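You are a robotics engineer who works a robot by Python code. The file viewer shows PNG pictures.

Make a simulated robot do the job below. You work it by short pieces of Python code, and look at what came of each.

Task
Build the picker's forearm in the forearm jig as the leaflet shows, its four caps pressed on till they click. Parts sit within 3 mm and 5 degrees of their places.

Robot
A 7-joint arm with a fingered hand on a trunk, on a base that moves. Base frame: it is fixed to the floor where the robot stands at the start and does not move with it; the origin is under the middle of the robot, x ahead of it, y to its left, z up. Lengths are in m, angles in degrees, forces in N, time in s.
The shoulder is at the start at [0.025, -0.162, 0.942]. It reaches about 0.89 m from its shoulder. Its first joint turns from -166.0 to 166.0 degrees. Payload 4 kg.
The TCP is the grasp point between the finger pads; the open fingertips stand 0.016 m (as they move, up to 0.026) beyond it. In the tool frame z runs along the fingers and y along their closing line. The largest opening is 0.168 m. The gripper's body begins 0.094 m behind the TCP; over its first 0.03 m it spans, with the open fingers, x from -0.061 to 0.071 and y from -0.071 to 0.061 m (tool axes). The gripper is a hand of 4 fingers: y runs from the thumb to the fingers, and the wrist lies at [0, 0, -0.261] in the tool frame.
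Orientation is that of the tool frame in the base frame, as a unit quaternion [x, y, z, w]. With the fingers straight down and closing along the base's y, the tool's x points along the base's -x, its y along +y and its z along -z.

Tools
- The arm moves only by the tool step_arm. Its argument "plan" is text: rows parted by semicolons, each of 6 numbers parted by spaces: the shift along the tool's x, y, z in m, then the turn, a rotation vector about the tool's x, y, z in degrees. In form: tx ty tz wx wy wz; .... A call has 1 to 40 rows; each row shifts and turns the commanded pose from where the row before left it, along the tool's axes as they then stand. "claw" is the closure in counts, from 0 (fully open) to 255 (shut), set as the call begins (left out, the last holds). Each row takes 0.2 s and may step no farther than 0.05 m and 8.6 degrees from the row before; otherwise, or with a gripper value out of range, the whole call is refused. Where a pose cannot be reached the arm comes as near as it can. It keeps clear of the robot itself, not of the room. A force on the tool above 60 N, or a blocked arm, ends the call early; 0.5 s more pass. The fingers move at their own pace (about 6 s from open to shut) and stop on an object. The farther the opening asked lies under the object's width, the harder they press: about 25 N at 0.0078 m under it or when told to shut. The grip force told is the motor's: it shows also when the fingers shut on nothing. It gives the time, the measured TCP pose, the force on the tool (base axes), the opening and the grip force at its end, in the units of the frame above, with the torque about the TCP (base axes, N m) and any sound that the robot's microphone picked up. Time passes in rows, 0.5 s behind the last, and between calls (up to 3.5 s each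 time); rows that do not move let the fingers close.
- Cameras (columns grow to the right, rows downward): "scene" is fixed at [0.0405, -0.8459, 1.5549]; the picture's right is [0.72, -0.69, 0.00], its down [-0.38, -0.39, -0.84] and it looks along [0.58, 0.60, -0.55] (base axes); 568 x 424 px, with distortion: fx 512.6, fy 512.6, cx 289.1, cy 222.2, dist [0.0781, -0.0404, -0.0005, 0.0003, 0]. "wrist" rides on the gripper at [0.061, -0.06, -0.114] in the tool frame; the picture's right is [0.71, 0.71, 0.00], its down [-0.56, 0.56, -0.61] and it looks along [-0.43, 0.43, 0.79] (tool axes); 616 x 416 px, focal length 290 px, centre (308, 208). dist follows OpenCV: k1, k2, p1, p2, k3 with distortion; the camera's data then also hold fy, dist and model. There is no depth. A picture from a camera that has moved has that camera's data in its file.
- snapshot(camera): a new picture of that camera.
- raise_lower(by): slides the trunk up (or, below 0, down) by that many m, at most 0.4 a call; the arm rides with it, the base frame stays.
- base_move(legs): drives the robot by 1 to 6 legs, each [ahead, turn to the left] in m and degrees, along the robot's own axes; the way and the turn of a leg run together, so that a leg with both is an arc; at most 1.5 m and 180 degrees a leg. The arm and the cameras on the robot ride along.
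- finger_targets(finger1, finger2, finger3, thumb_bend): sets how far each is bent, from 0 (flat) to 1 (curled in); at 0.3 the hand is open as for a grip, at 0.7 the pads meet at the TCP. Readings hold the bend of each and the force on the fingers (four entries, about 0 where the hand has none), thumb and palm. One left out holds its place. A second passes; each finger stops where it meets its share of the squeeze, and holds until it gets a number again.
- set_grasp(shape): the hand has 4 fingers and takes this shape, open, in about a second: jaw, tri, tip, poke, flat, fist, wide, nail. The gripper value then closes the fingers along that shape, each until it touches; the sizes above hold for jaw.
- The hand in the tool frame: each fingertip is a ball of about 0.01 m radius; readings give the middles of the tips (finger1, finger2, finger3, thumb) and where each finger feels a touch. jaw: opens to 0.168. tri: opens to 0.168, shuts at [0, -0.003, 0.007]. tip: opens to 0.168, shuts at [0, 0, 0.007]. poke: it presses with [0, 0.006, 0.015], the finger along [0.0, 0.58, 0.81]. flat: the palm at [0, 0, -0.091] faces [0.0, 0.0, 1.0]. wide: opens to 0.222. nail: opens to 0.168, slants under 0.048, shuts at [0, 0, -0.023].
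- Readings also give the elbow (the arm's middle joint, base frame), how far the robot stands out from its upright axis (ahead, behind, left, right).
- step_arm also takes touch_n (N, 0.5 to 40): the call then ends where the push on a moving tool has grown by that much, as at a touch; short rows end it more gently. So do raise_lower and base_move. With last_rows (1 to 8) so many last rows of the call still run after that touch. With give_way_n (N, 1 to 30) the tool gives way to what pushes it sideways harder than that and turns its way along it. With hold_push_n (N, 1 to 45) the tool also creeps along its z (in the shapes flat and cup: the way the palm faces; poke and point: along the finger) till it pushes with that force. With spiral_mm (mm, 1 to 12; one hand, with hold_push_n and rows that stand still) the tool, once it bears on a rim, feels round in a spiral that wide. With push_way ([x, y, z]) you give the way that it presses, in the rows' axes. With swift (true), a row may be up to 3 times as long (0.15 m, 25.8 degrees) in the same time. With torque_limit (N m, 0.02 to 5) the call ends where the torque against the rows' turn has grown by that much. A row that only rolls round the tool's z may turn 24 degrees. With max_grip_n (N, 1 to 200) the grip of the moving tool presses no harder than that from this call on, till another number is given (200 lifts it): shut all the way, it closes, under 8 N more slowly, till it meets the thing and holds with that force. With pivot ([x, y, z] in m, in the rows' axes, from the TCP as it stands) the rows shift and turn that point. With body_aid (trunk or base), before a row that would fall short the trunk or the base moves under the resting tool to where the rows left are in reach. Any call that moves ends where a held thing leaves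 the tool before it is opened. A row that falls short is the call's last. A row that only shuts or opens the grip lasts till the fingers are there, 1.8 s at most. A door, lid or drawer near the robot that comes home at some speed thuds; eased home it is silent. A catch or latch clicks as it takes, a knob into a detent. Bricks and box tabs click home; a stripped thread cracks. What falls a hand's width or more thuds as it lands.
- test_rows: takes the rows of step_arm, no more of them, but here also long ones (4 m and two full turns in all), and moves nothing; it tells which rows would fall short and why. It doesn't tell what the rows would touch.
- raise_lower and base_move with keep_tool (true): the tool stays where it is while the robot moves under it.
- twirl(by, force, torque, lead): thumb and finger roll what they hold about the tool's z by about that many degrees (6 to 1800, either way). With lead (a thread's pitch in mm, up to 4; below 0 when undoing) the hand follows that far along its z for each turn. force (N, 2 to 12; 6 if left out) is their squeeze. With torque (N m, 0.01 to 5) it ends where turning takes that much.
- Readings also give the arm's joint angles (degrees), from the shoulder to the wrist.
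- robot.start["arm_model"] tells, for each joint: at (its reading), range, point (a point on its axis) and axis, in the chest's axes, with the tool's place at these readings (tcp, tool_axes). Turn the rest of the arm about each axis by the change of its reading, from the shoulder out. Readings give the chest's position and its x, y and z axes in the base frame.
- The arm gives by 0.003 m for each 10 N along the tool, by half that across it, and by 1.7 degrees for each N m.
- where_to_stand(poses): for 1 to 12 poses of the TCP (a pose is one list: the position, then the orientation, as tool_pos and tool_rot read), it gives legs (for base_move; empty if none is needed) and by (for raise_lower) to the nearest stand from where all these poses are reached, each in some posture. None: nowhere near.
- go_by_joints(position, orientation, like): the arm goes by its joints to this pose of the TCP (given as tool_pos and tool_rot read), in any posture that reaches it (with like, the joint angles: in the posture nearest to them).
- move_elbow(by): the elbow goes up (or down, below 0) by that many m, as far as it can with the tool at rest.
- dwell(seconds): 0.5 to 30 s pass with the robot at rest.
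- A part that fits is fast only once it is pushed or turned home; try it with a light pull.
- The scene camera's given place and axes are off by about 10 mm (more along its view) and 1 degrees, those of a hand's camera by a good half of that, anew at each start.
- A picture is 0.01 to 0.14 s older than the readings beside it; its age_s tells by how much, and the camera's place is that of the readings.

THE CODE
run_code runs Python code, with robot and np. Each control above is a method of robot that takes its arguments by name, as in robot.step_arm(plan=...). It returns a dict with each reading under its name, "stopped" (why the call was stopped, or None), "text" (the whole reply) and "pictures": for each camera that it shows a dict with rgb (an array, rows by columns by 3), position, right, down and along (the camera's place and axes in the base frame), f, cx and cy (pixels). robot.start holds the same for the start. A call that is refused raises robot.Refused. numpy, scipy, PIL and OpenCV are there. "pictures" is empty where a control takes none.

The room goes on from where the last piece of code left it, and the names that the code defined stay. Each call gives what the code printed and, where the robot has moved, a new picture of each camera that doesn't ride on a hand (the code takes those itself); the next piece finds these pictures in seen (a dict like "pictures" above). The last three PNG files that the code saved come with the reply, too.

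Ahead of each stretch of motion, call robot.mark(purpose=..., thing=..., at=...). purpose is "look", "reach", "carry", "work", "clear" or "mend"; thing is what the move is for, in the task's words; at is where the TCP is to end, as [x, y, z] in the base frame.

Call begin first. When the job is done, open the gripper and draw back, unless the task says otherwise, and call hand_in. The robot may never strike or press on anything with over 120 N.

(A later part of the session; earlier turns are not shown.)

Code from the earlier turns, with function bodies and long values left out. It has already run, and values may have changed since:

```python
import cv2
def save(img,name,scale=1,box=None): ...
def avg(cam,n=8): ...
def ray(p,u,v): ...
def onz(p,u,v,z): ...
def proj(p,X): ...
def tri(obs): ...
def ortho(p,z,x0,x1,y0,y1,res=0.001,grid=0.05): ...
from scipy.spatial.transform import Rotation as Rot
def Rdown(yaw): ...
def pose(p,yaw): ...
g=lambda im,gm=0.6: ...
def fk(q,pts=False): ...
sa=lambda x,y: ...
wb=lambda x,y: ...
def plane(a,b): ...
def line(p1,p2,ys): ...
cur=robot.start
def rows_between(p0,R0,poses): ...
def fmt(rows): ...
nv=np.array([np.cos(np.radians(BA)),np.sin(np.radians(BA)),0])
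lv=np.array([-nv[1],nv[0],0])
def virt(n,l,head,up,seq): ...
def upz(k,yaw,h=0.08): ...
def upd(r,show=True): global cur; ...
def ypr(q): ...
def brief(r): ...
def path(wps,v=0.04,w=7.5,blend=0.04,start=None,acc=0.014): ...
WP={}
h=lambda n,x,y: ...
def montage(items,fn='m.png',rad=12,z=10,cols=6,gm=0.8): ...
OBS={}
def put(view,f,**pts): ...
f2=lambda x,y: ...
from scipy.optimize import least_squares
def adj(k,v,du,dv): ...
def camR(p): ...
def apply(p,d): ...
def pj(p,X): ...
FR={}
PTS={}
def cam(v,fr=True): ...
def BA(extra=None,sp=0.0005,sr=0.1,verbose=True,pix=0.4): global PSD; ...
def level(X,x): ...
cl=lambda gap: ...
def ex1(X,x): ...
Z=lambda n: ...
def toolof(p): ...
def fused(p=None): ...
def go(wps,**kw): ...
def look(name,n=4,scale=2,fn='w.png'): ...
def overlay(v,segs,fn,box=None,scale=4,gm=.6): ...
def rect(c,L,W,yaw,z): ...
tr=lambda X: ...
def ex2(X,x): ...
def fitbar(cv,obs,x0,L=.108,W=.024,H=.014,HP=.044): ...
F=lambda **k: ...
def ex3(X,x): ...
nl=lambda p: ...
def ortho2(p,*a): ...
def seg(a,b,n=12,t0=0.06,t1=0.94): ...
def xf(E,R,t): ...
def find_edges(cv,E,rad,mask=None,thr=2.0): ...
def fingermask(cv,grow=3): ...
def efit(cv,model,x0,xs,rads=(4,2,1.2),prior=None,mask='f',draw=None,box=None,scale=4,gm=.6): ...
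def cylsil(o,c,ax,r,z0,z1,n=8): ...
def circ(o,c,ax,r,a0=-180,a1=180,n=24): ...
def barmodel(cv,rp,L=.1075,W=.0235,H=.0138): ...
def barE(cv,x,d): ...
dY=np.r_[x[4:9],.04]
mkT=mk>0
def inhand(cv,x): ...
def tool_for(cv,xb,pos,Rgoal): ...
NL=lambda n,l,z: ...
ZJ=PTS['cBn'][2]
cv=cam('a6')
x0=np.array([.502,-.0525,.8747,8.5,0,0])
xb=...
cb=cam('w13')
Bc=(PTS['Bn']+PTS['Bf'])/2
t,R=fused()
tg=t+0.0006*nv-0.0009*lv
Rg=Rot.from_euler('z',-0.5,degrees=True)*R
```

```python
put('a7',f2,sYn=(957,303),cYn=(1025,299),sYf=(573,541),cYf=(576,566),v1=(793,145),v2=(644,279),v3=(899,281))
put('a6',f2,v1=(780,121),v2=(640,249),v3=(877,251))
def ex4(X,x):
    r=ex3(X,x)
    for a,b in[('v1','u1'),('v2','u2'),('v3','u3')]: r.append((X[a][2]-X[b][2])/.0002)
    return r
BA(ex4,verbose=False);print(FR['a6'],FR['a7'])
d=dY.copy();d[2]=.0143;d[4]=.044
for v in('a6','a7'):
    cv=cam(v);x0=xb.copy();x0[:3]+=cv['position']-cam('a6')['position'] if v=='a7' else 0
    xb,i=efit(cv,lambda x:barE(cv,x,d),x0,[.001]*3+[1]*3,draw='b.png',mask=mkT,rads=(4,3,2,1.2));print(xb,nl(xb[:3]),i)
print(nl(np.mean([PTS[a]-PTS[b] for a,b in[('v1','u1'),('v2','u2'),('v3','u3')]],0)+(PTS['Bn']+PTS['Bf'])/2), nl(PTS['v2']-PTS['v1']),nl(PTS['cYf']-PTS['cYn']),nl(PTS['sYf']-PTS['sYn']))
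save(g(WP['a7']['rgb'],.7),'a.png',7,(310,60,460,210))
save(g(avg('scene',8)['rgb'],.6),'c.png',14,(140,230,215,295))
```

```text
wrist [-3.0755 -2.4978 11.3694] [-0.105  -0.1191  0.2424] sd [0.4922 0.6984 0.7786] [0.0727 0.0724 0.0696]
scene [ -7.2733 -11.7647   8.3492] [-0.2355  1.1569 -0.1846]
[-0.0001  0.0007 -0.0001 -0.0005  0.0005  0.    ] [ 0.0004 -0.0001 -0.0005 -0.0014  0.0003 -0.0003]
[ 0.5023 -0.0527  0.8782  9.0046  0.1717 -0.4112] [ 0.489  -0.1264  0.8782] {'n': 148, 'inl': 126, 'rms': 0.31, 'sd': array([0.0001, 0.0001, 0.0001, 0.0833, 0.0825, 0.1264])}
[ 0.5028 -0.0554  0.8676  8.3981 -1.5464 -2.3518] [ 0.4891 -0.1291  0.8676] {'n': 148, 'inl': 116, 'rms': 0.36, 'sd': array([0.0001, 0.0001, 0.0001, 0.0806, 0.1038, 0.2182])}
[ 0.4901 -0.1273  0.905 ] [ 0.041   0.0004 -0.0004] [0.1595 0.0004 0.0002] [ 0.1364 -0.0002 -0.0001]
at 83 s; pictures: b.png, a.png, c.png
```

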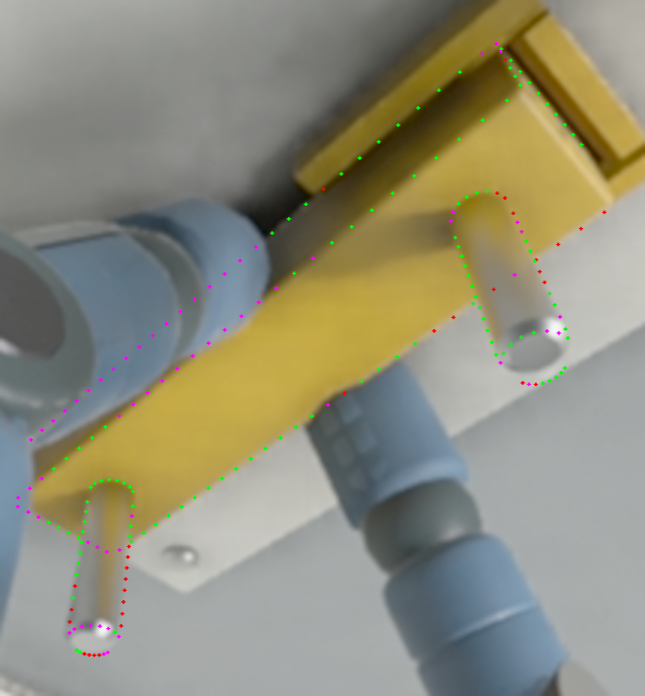

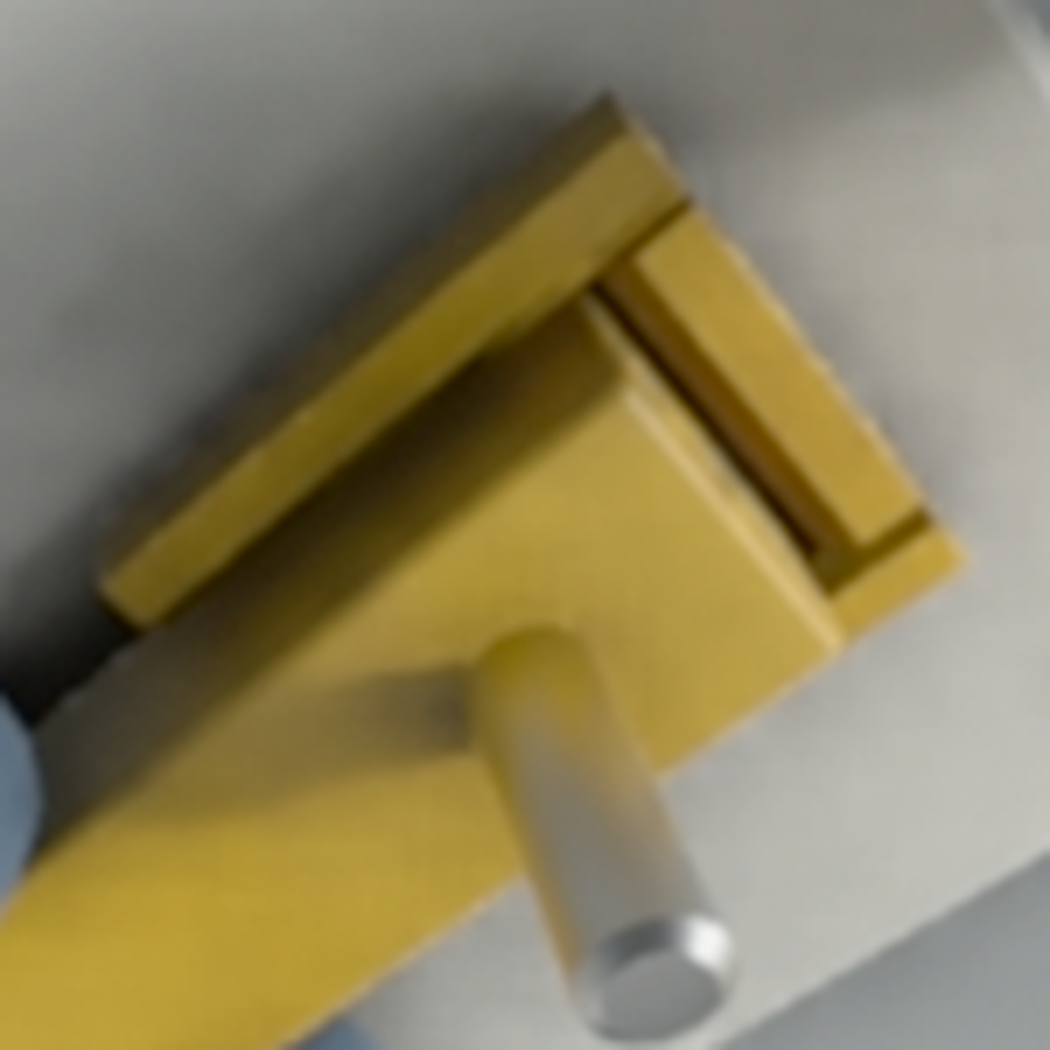

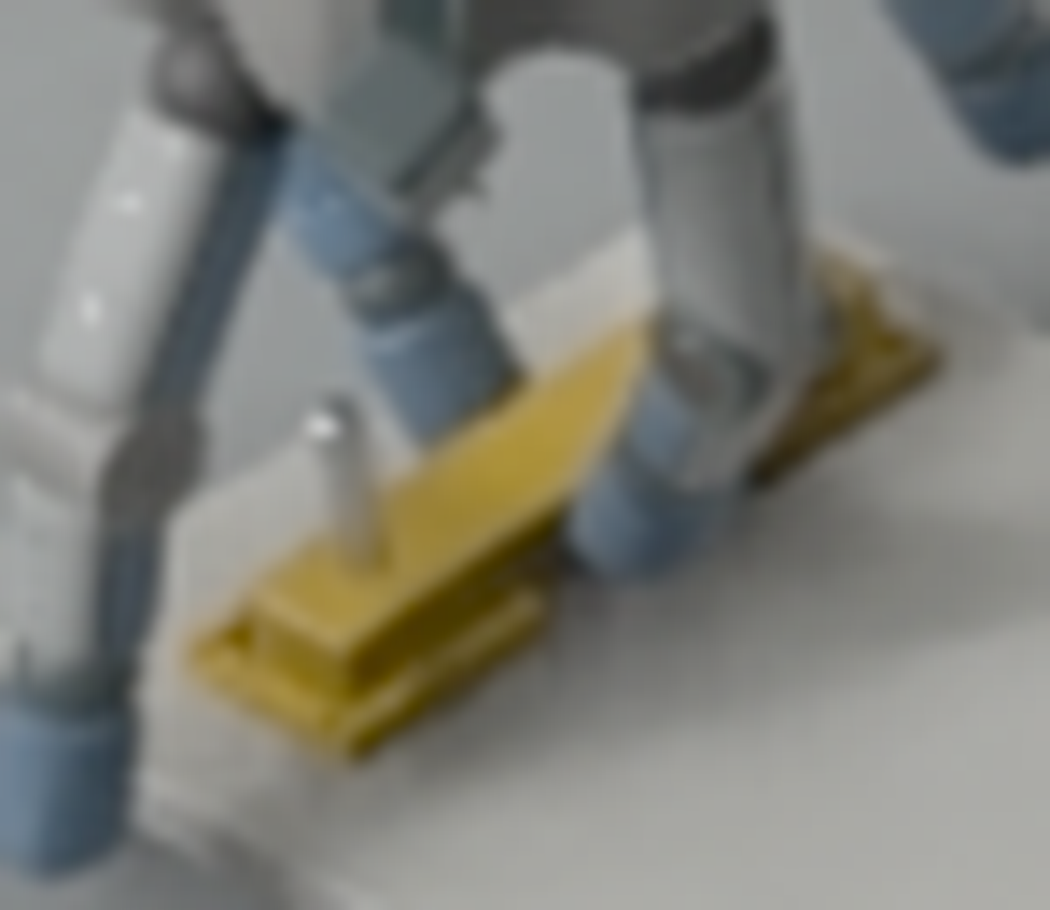

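```python
t,R=fused()
tg=t-0.0012*nv+0.0003*lv
go([(tg,R),(tg-[0,0,0.0025],R)],v=0.001,blend=0.0003,extra=3)
look('a8');print(WP['a8']['tp'],tg)
```

```text
t 84.8 pos [0.4994, -0.059, 0.8842] ypr [ 8.  -4.   1.7] F [0.9, 1.1, 1.8] M [-0.05, -0.01, 0.02] gap 0.0014 grip 14.8 stop None {'mean force': [0.8, 0.1, 1.47], 'touch': [None, [0.0001, 0.0161, 0.0101], None, [0.0012, -0.0095, 0.0117]], "joints allow a turn about the tool's z of": [190.0, -150.0]}
[ 0.4996 -0.0583  0.8844] [ 0.4996 -0.0584  0.8858]
at 85 s; pictures: scene, w.png
```

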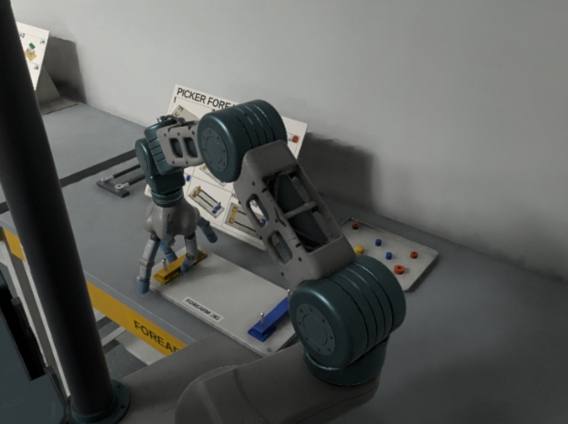

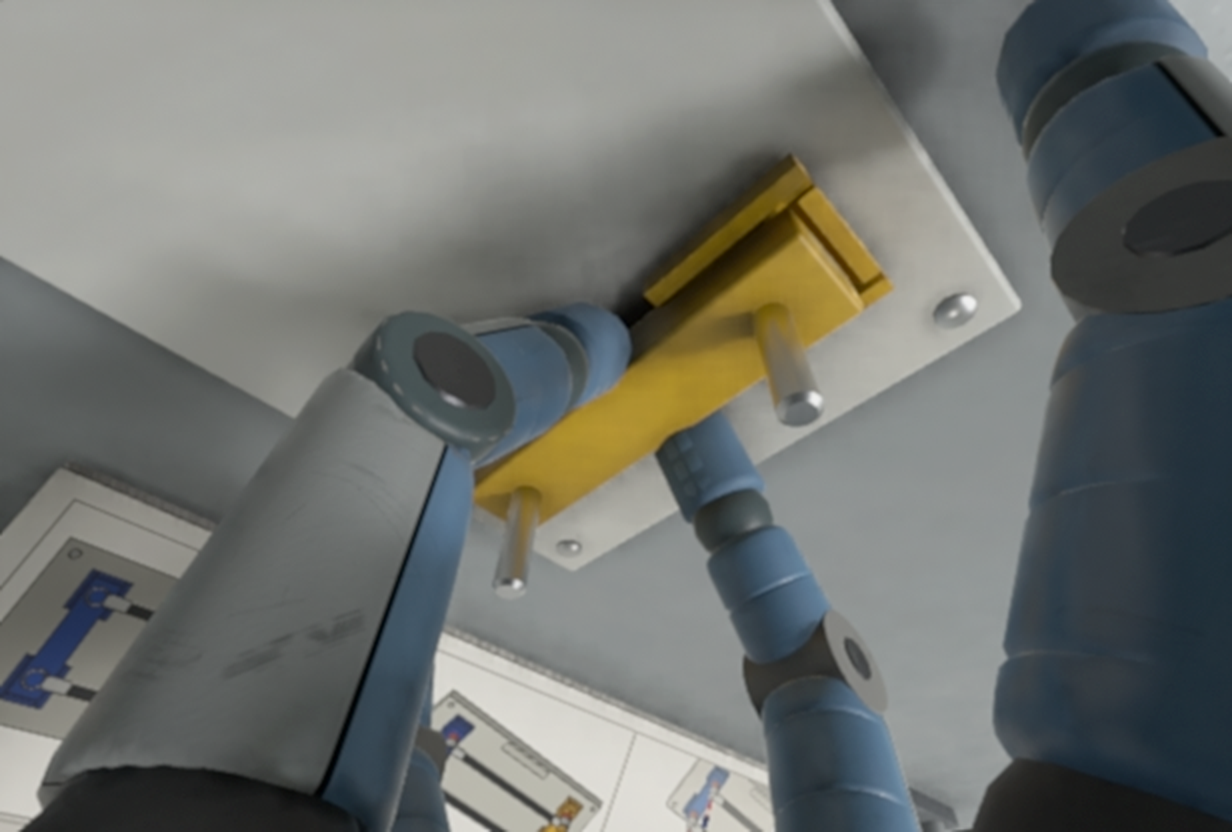

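```python
t,R=fused()
robot.mark(purpose='clear',thing='yellow bar',at=[t[0],t[1],0.945])
upd(robot.step_arm(plan=Z(2),claw=cl(0.048)))
look('a9',fn='b.png');print(cur['bend'],cur['fingertips'])
```

```text
t 86.4 pos [0.4997, -0.0593, 0.8835] ypr [ 8.  -4.   1.7] F [0.0, 0.0, 0.2] M [-0.01, 0.01, 0.02] gap 0.0473 grip 0.1 stop None {'mean force': [0.15, 0.21, 1.05], "joints allow a turn about the tool's z of": [190.0, -150.0]}
[0.05, 0.58, 0.05, 0.59] [[0.1243, -0.0002, -0.0126], [-0.0003, 0.0337, 0.0074], [-0.123, -0.0006, -0.0122], [0.0001, -0.0335, 0.0076]]
at 86 s; pictures: scene, b.png
```

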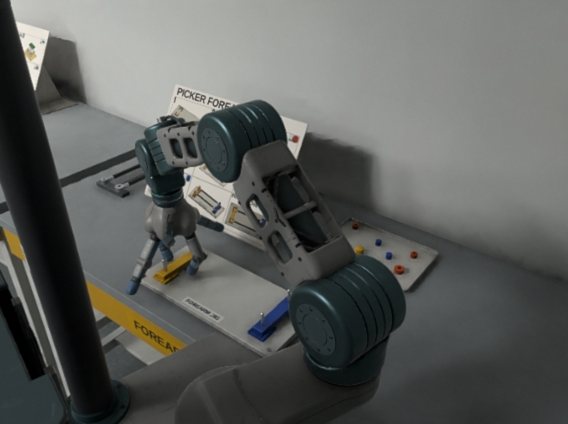

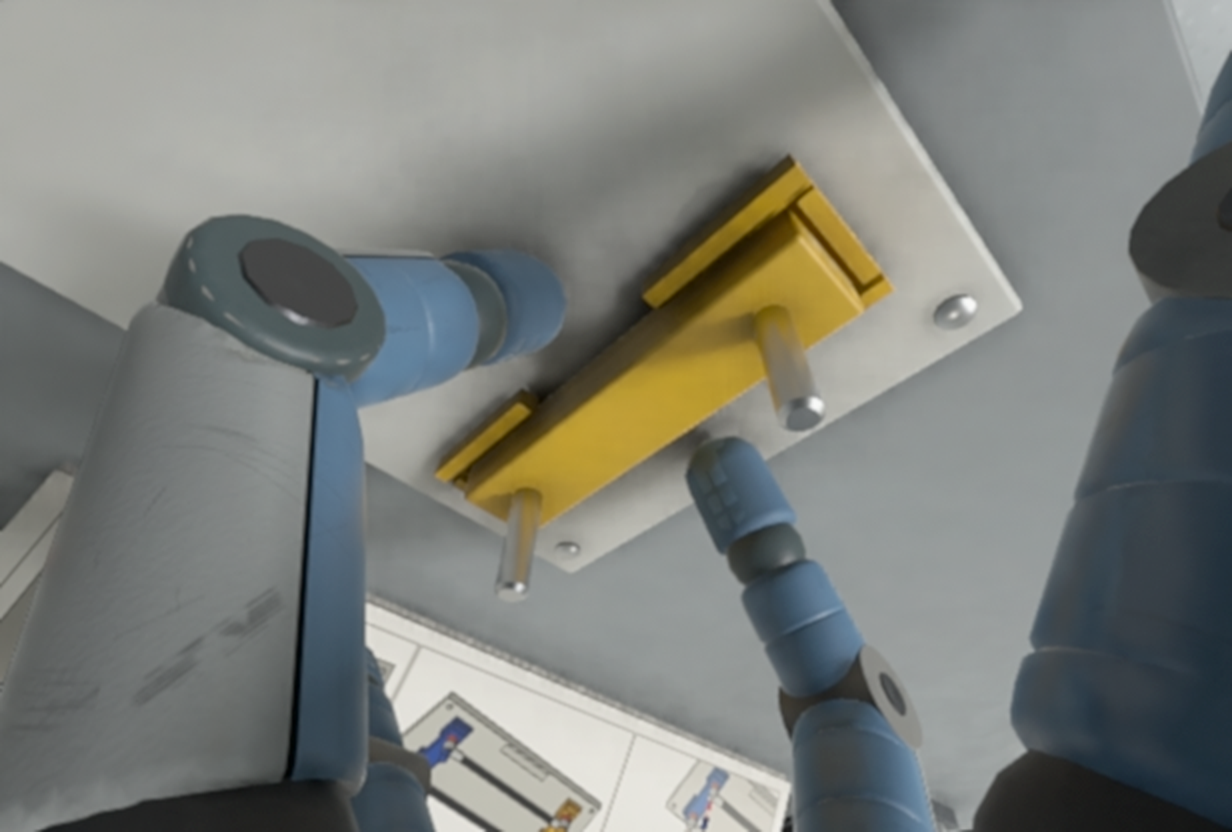

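```python
put('a9',f2,sYn=(955,312),cYn=(1025,308),sYf=(568,549),cYf=(572,574),v1=(791,153),v2=(639,289),v3=(895,290))
put('a5',f2,L2=(944,498),b2=(942,591),b1=(941,664))
put('a4',f2,s2=(984.5,512));put('a2',f2,s2=(1011,540))
BA(ex4,verbose=False)
cv=cam('a9');x0=np.array([.502,-.0545,.8615,8.4,0,0])
xb,i=efit(cv,lambda x:barE(cv,x,d),x0,[.001]*3+[1]*3,draw='c.png',mask=None,rads=(4,3,2,1.2));print(xb,nl(xb[:3]),i)
def orthonl(p,z,n0,n1,l0,l1,res=0.0003,grid=0.02):
    ns=np.arange(n1,n0,-res); ls=np.arange(l1,l0,-res);N,L=np.meshgrid(ns,ls,indexing='ij')
    X=N[...,None]*nv+L[...,None]*lv+[0,0,z]
    uv=pj(p,X.reshape(-1,3)).reshape(N.shape+(2,)).astype(np.float32);im=g(cv2.remap(p['rgb'],uv[...,0],uv[...,1],cv2.INTER_CUBIC),.8);ov=im.copy()
    for gx in np.arange(np.ceil(n0/grid)*grid,n1,grid):
        r=int(round((n1-gx)/res)); cv2.line(ov,(0,r),(im.shape[1],r),(0,255,0),1); cv2.putText(im,'%.2f'%gx,(2,r-2),0,.4,(255,255,0))
    for gy in np.arange(np.ceil(l0/grid)*grid,l1,grid):
        c=int(round((l1-gy)/res)); cv2.line(ov,(c,0),(c,im.shape[0]),(0,255,0),1); cv2.putText(im,'%.2f'%gy,(c+2,12),0,.4,(255,255,0))
    return cv2.addWeighted(im,.8,ov,.2,0)
save(np.vstack([orthonl(cam(v),0.859,.69,.92,-.58,-.28) for v in('S','a0')]),'a.png')
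save(np.vstack([orthonl(cam(v),0.859,.69,.92,-.58,-.28) for v in('a1','a5')]),'b.png')
for k in ['s1','s2','L1','L2','b1','b2','y1','y2']:print(k,PTS[k],nl(PTS[k]))
```

```text
wrist [-3.0357 -2.376  11.3753] [-0.08   -0.1267  0.2448] sd [0.4859 0.6841 0.7693] [0.0674 0.0712 0.0626]
scene [ -7.131  -12.1478   8.524 ] [-0.2603  1.1526 -0.1661]
[ 0.5015 -0.0545  0.8641  8.7924  0.3978 -0.805 ] [ 0.4879 -0.128   0.8641] {'n': 179, 'inl': 151, 'rms': 0.35, 'sd': array([0.0001, 0.0001, 0.0001, 0.0741, 0.0769, 0.1462])}
s1 [ 0.9043 -0.2111  0.859 ] [ 0.8631 -0.3424  0.859 ]
s2 [ 0.9085 -0.3761  0.859 ] [ 0.843  -0.5063  0.859 ]
L1 [ 0.8133 -0.2296  0.8586] [ 0.7704 -0.3473  0.8586]
L2 [ 0.8397 -0.3839  0.8586] [ 0.7738 -0.5038  0.8586]
b1 [ 0.8886 -0.2918  0.8598] [ 0.8357 -0.4199  0.8598]
b2 [ 0.8637 -0.3395  0.8597] [ 0.8041 -0.4634  0.8597]
y1 [ 0.8329 -0.2804  0.8597] [ 0.7823 -0.4005  0.8597]
y2 [ 0.7894 -0.2997  0.8596] [ 0.7364 -0.4131  0.8596]
at 86 s; pictures: c.png, a.png, b.png
```

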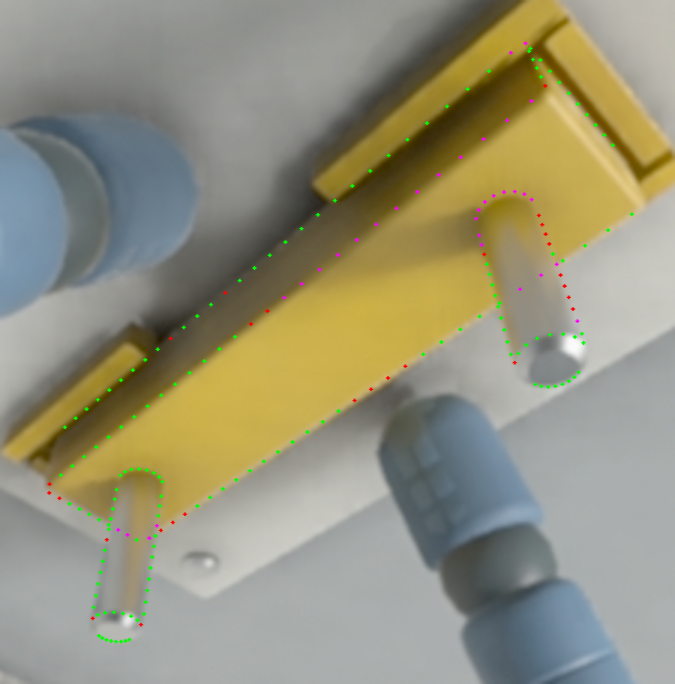

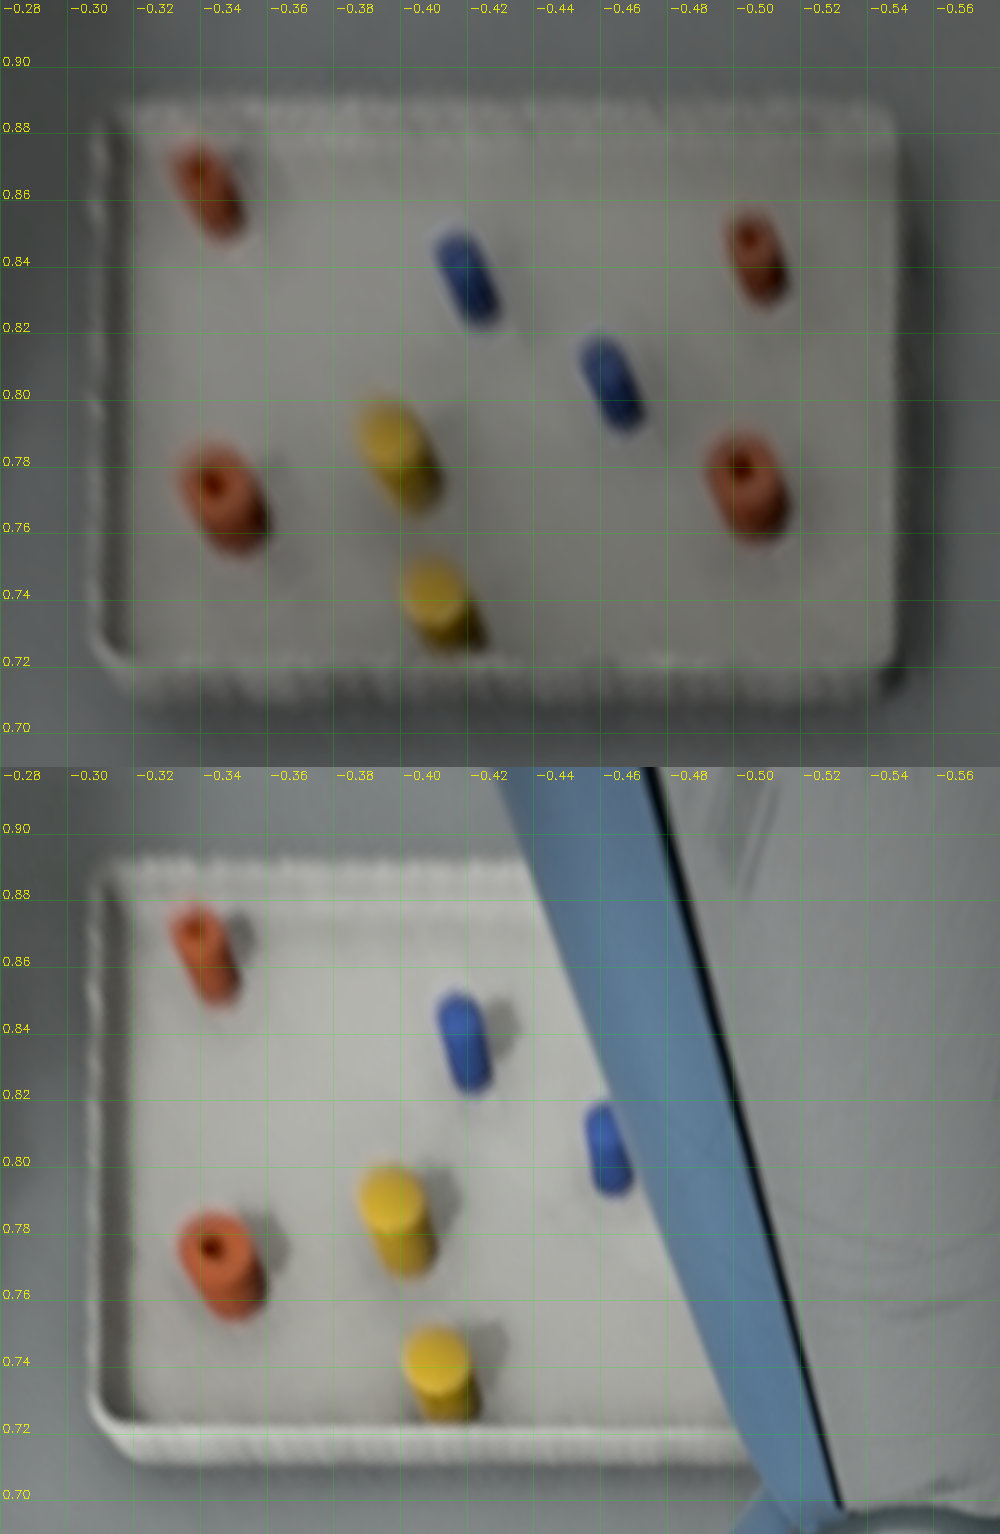

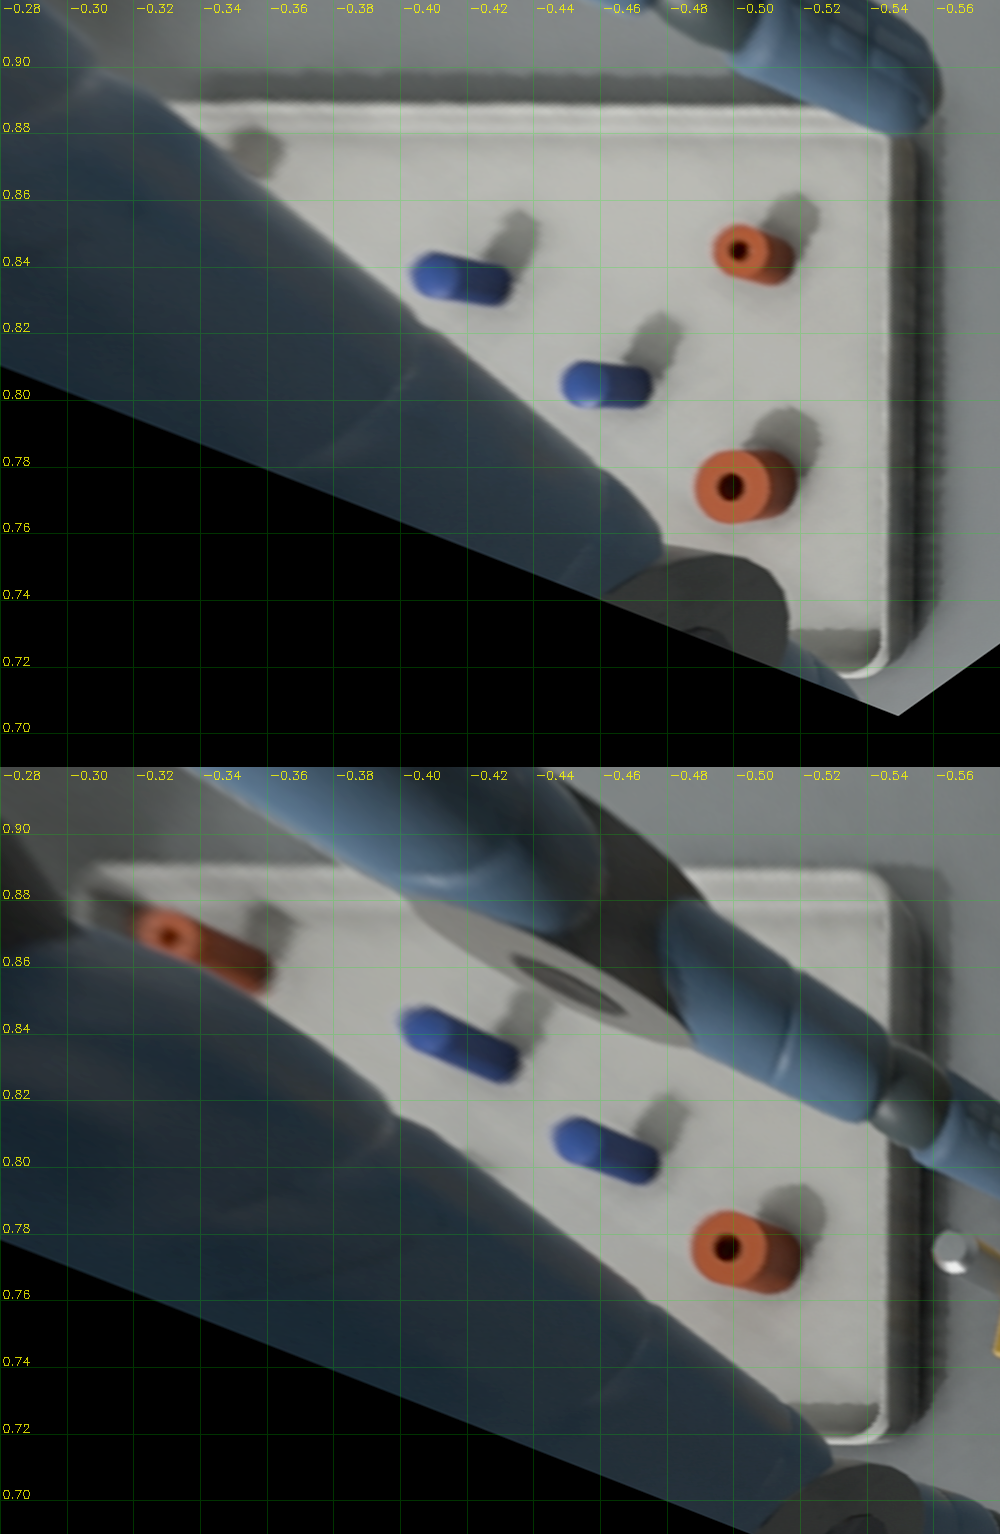

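```python
t,R=fused()
go([([t[0],t[1],0.915],R),([t[0]+.012,t[1]-.015,0.95],Rdown(-10))],v=0.025,acc=0.01,blend=0.015)
look('a10',fn='a.png')
c=PTS['L2']
robot.mark(purpose='reach',thing='large spacer',at=[c[0],c[1],0.872])
upd(robot.set_grasp(shape='jaw'))
YW=-36.5
go([(NL(.55,-.34,.955),Rdown(-25)),([c[0],c[1],.93],Rdown(YW)),([c[0],c[1],.895],Rdown(YW))],v=0.028,acc=0.01,claw=cl(0.034))
look('a11');print(WP['a11']['tp'],cur['fingertips'],cur['joint angles'])
```

```text
t 88.1 pos [0.5124, -0.0729, 0.9479] ypr [-10.   -0.1   0.1] F [-1.0, 0.5, -0.3] M [0.01, 0.01, 0.03] gap 0.0472 grip 0.1 stop None {"joints allow a turn about the tool's z of": [170.0, -170.0]}
t 89.0 pos [0.5121, -0.0726, 0.9476] ypr [-9.8 -0.1 -0.1] F [-0.1, -0.5, 0.1] M [0.02, 0.01, -0.01] gap 0.1678 grip 0.1 stop None {}
t 93.6 pos [0.8386, -0.3852, 0.8967] ypr [-36.5   0.3  -0.3] F [-0.2, 0.7, -0.3] M [0.03, 0.03, -0.01] gap 0.0343 grip 0.0 stop None {"joints allow a turn about the tool's z of": [200.0, -140.0]}
[ 0.8393 -0.3859  0.8969] [[0.0268, -0.0003, 0.0066], [0.0004, 0.027, 0.0071], [-0.0272, -0.0004, 0.0062], [-0.0007, -0.0257, 0.0068]] [32.3, -66.9, 44.7, 73.7, -0.1, 62.0, -26.4]
at 94 s; pictures: scene, a.png, w.png
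```

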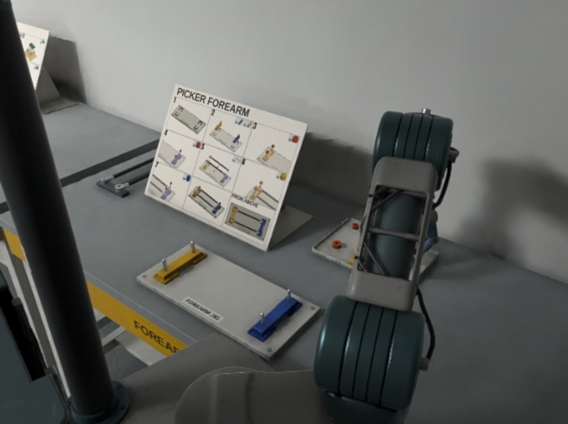

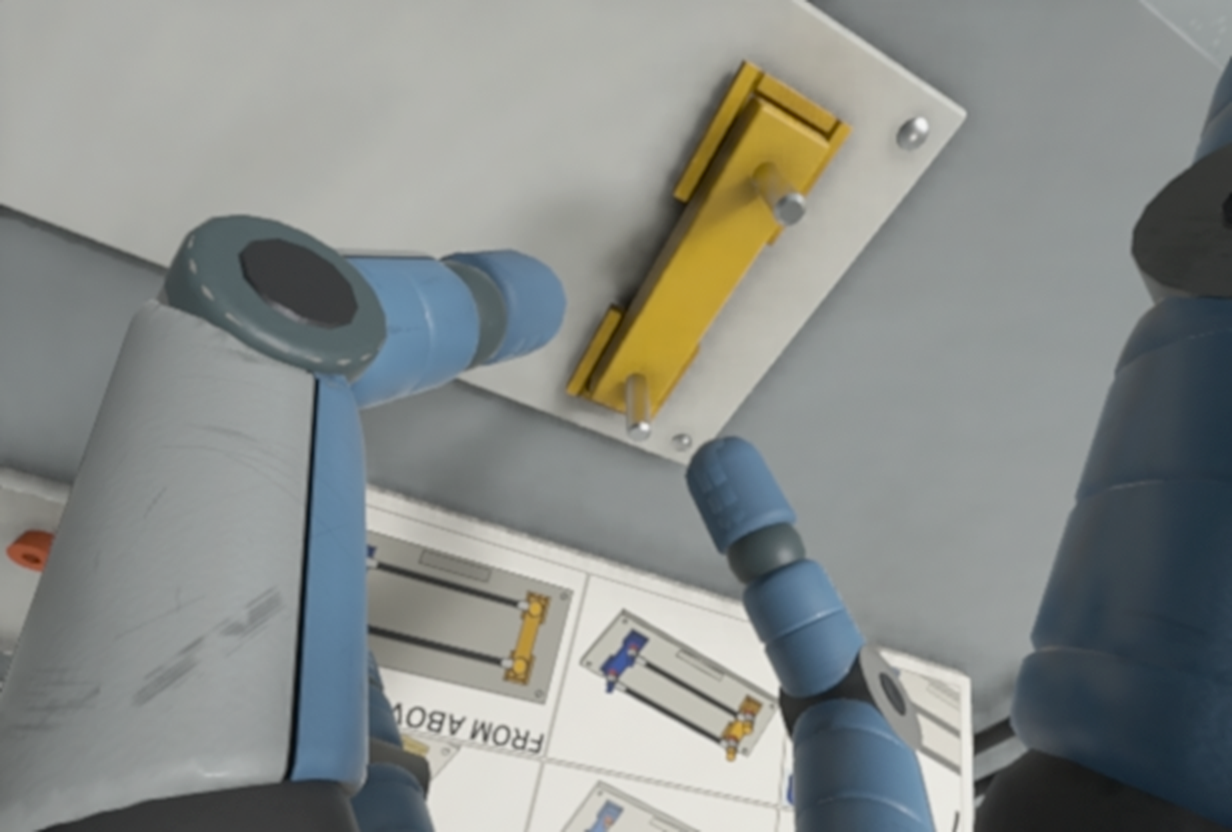

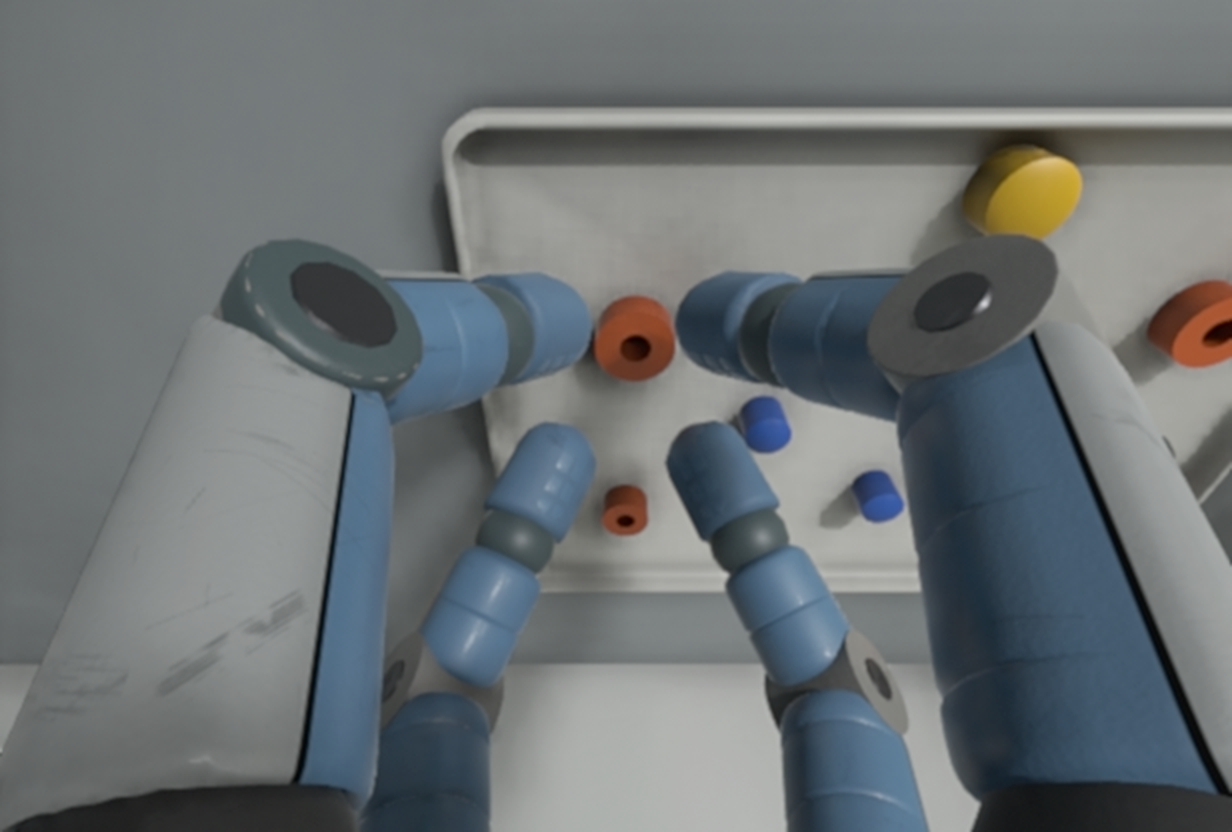

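```python
put('a11',f2,L2=(635,338.5),s2=(625.5,510),b2=(764.5,424.5),b1=(878,496.5),y2=(1023,194))
put('a10',f2,sYn=(913,133),cYn=(968,112),sYf=(682,442),v1=(744,58),v3=(853,127),Yn=(790,210),Yf=(639,433))
put('a9',f2,Yn=(803,415),Yf=(512,593))
def ex5(X,x):
    r=ex4(X,x);r.append((X['Yn'][2]-X['Yf'][2])/.001);return r
BA(ex5,verbose=False);print(FR['a11'],FR['a10'],FR['a9']);print(PTS['Yn'],PTS['Yf'],PTS['Bn'],PTS['cYn'])
EZ=np.array([0,0,1.])
def cylE(cv,c,r,H,rh=0,ax=EZ,bottom=True,top=(-180,180)):
    o=cv['position'];c=np.array(c,float)
    E=[circ(o,c+ax*H,ax,r,*top,36)]
    if bottom:E+=[circ(o,c,ax,r,100,260,16),cylsil(o,c,ax,r,0,H,4)]
    if rh:E.append(circ(o,c+ax*H,ax,rh,n=20))
    return np.vstack(E)
def mfit(items,x0,xs,rads=(3,2,1.2),prior=None):
    x=np.array(x0,float);mks=[fingermask(cv,2) for cv,_ in items]
    for rad in rads:
        fe=[find_edges(cv,m(cv,x),rad,mk) for (cv,m),mk in zip(items,mks)]
        def res(x):
            r=np.concatenate([(((pj(cv,m(cv,x)[:,:3]).reshape(-1,2)-q)*n).sum(1))[ok] for (cv,m),(q,n,ok) in zip(items,fe)])
            return np.r_[r,prior(x)] if prior else r
        s=least_squares(res,x,x_scale=xs,loss='cauchy',f_scale=max(.35,rad/3));x=s.x
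    return x,(len(s.fun),int((np.abs(s.fun)<.7).sum()),round(float(np.sqrt(np.mean(np.minimum(s.fun**2,.5)))),2))
DIM={}
for k,vs,r,H,rh in[('L2',['a1','a5','a11'],.011,.011,.0042),('s2',['a1','a2','a4','a11'],.008,.011,.0032),('b2',['a1','a5','a11'],.007,.014,0),('b1',['a1','a5','a11'],.007,.014,0),('y2',['a0','w15','a11'],.01,.013,0),('L1',['a0','w15','a11','a10'],.011,.011,.0042),('s1',['a0','w15','a5'],.008,.011,.0032),('y1',['a0','w15','w3','w1'],.01,.013,0)]:
    x,i=mfit([(cam(v),lambda cv,x:cylE(cv,x[:3],x[3],x[4],x[5] if rh else 0)) for v in vs],np.r_[PTS[k]-[0,0,H/2],r,H,rh],[.001]*6);DIM[k]=x;print(k,x,nl(x[:3]),i)
```

```text
wrist [-3.1288 -2.3505 11.4087] [-0.0714 -0.1209  0.2461] sd [0.4489 0.6563 0.7607] [0.0632 0.0666 0.0567]
scene [ -7.0492 -12.0006   8.5773] [-0.2536  1.1506 -0.1673]
[-0.0001 -0.     -0.0001 -0.0001 -0.0003  0.0003] [-0.0001 -0.0001 -0.0003 -0.0001 -0.0001 -0.0005] [ 0.0002  0.0001  0.0001 -0.0006  0.0009 -0.0004]
[ 0.4624 -0.0586  0.9061] [ 0.5416 -0.0472  0.9067] [ 0.5015 -0.3164  0.905 ] [ 0.4166 -0.0164  0.8607]
L2 [ 0.8404 -0.3839  0.8536  0.0109  0.0096  0.004 ] [ 0.7745 -0.5039  0.8536] (236, 231, 0.28)
s2 [ 0.909  -0.376   0.8539  0.0078  0.0096  0.0028] [ 0.8434 -0.5063  0.8539] (312, 311, 0.22)
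b2 [ 0.8641 -0.3393  0.8536  0.0068  0.0116  0.    ] [ 0.8044 -0.4633  0.8536] (165, 161, 0.22)
b1 [ 0.8889 -0.2919  0.8536  0.0067  0.0116  0.    ] [ 0.836  -0.4201  0.8536] (175, 170, 0.24)
y2 [ 0.7884 -0.3002  0.8536  0.0098  0.0115  0.    ] [ 0.7354 -0.4135  0.8536] (163, 149, 0.38)
L1 [ 0.8136 -0.2293  0.8534  0.0107  0.0096  0.0037] [ 0.7708 -0.3471  0.8534] (272, 262, 0.27)
s1 [ 0.9056 -0.2101  0.8534  0.0075  0.0095  0.003 ] [ 0.8646 -0.3417  0.8534] (219, 185, 0.39)
code41:44: RuntimeWarning: invalid value encountered in arcsin
  v=c-o;v=v-(v@ax)*ax;D=np.linalg.norm(v);v/=D;w=np.cross(ax,v);a=np.arcsin(min(r/D,.99));out=[]
y1 [ 0.8331 -0.2802  0.8538  0.0094  0.0113  0.    ] [ 0.7826 -0.4003  0.8538] (227, 224, 0.24)
at 94 s; pictures: none, as the robot has not moved
```

```python
c=DIM['L2']
go([([c[0],c[1],.886],Rdown(YW)),([c[0],c[1],.868],Rdown(YW))],v=0.0025,blend=0.003,touch_n=2.5)
print(fused()[0])
upd(robot.step_arm(plan=Z(3),claw=255,max_grip_n=8))
look('a12');print(WP['a12']['tp'],cur['fingertips'],cur['finger forces'])
```

```text
t 96.7 pos [0.8377, -0.3835, 0.8713] ypr [-37.1   0.    0.4] F [-0.6, -0.4, 0.3] M [-0.01, 0.01, -0.03] gap 0.0341 grip 0.0 stop stopped in row 12: the force on the tool changed by as much as was asked; the commanded pose now lies on the row's line, as far along as the tool got {'touch': [None, None, None, [0.0001, -0.0266, 0.0183]], "joints allow a turn about the tool's z of": [200.0, -140.0], 'stopped in row 12': "the force on the tool changed by as much as was asked; the commanded pose now lies on the row's line, as far along as the tool got"}
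[ 0.8378 -0.3836  0.8723]
t 98.2 pos [0.8377, -0.3834, 0.8711] ypr [-37.1   0.    0.4] F [0.8, -0.6, 0.1] M [-0.02, -0.01, -0.01] gap 0.0188 grip 8.3 stop None {'mean force': [-0.03, 0.14, 0.72], 'touch': [[0.0101, 0.0002, 0.0078], [-0.0011, 0.0115, 0.0082], [-0.0127, 0.0002, 0.0078], [0.0003, -0.0096, 0.008]], "joints allow a turn about the tool's z of": [200.0, -140.0]}
[ 0.8379 -0.3835  0.8722] [[0.0165, -0.0007, 0.0054], [-0.0002, 0.0184, 0.0058], [-0.0179, 0.0004, 0.006], [0.0003, -0.0166, 0.0059]] [6.7, 7.5, 7.2, 0.1, 7.7, 0.0]
at 98 s; pictures: scene, w.png
```

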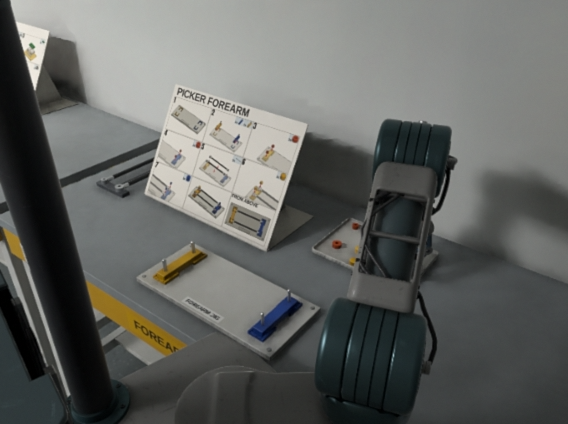

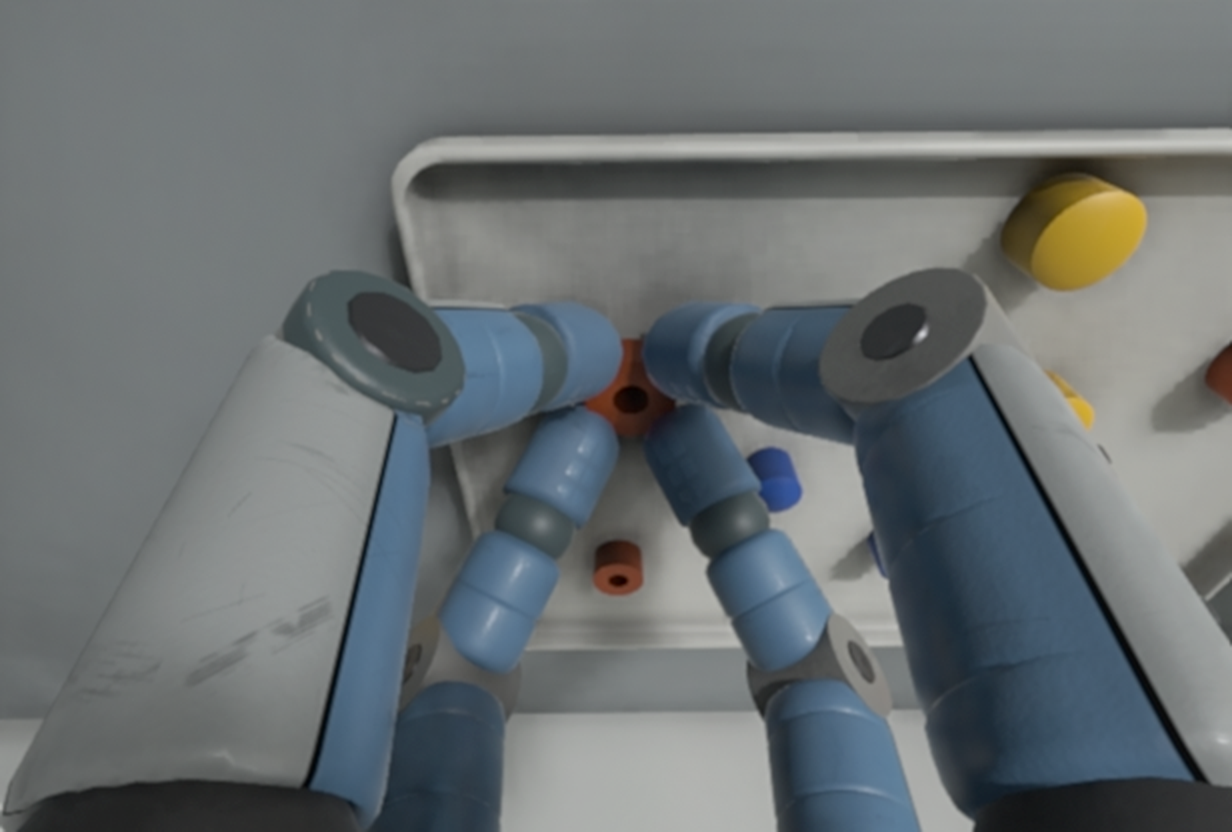

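```python
Yf,Yn=PTS['Yf'].copy(),PTS['Yn'].copy()
off=Rdown(YW).apply([-0.0012,0.001,0]);tg=Yf-off
robot.mark(purpose='carry',thing='large spacer',at=[tg[0],tg[1],0.895])
t,R=fused()
go([([t[0],t[1],.925],Rdown(YW)),(NL(.56,-.33,.955),Rdown(YW)),([tg[0],tg[1],.96],Rdown(YW)),([tg[0],tg[1],.930],Rdown(YW))],v=0.035,acc=0.008,blend=0.04)
look('a13');print(WP['a13']['tp'],tg,cur['joint angles'])
```

```text
t 102.7 pos [0.5387, -0.0495, 0.9276] ypr [-36.1  -0.1   0. ] F [0.3, 1.1, 0.5] M [0.0, -0.01, -0.03] gap 0.0185 grip 7.9 stop None {'touch': [[0.0098, 0.0006, 0.0079], [-0.0008, 0.0111, 0.0078], [-0.012, -0.0003, 0.0084], [0.0003, -0.0106, 0.0074]], "joints allow a turn about the tool's z of": [140.0, -190.0]}
[ 0.5385 -0.0497  0.9279] [ 0.5401 -0.0473  0.9067] [3.5, -90.8, 44.5, 68.0, 0.6, 67.6, 25.1]
at 103 s; pictures: scene, w.png
```

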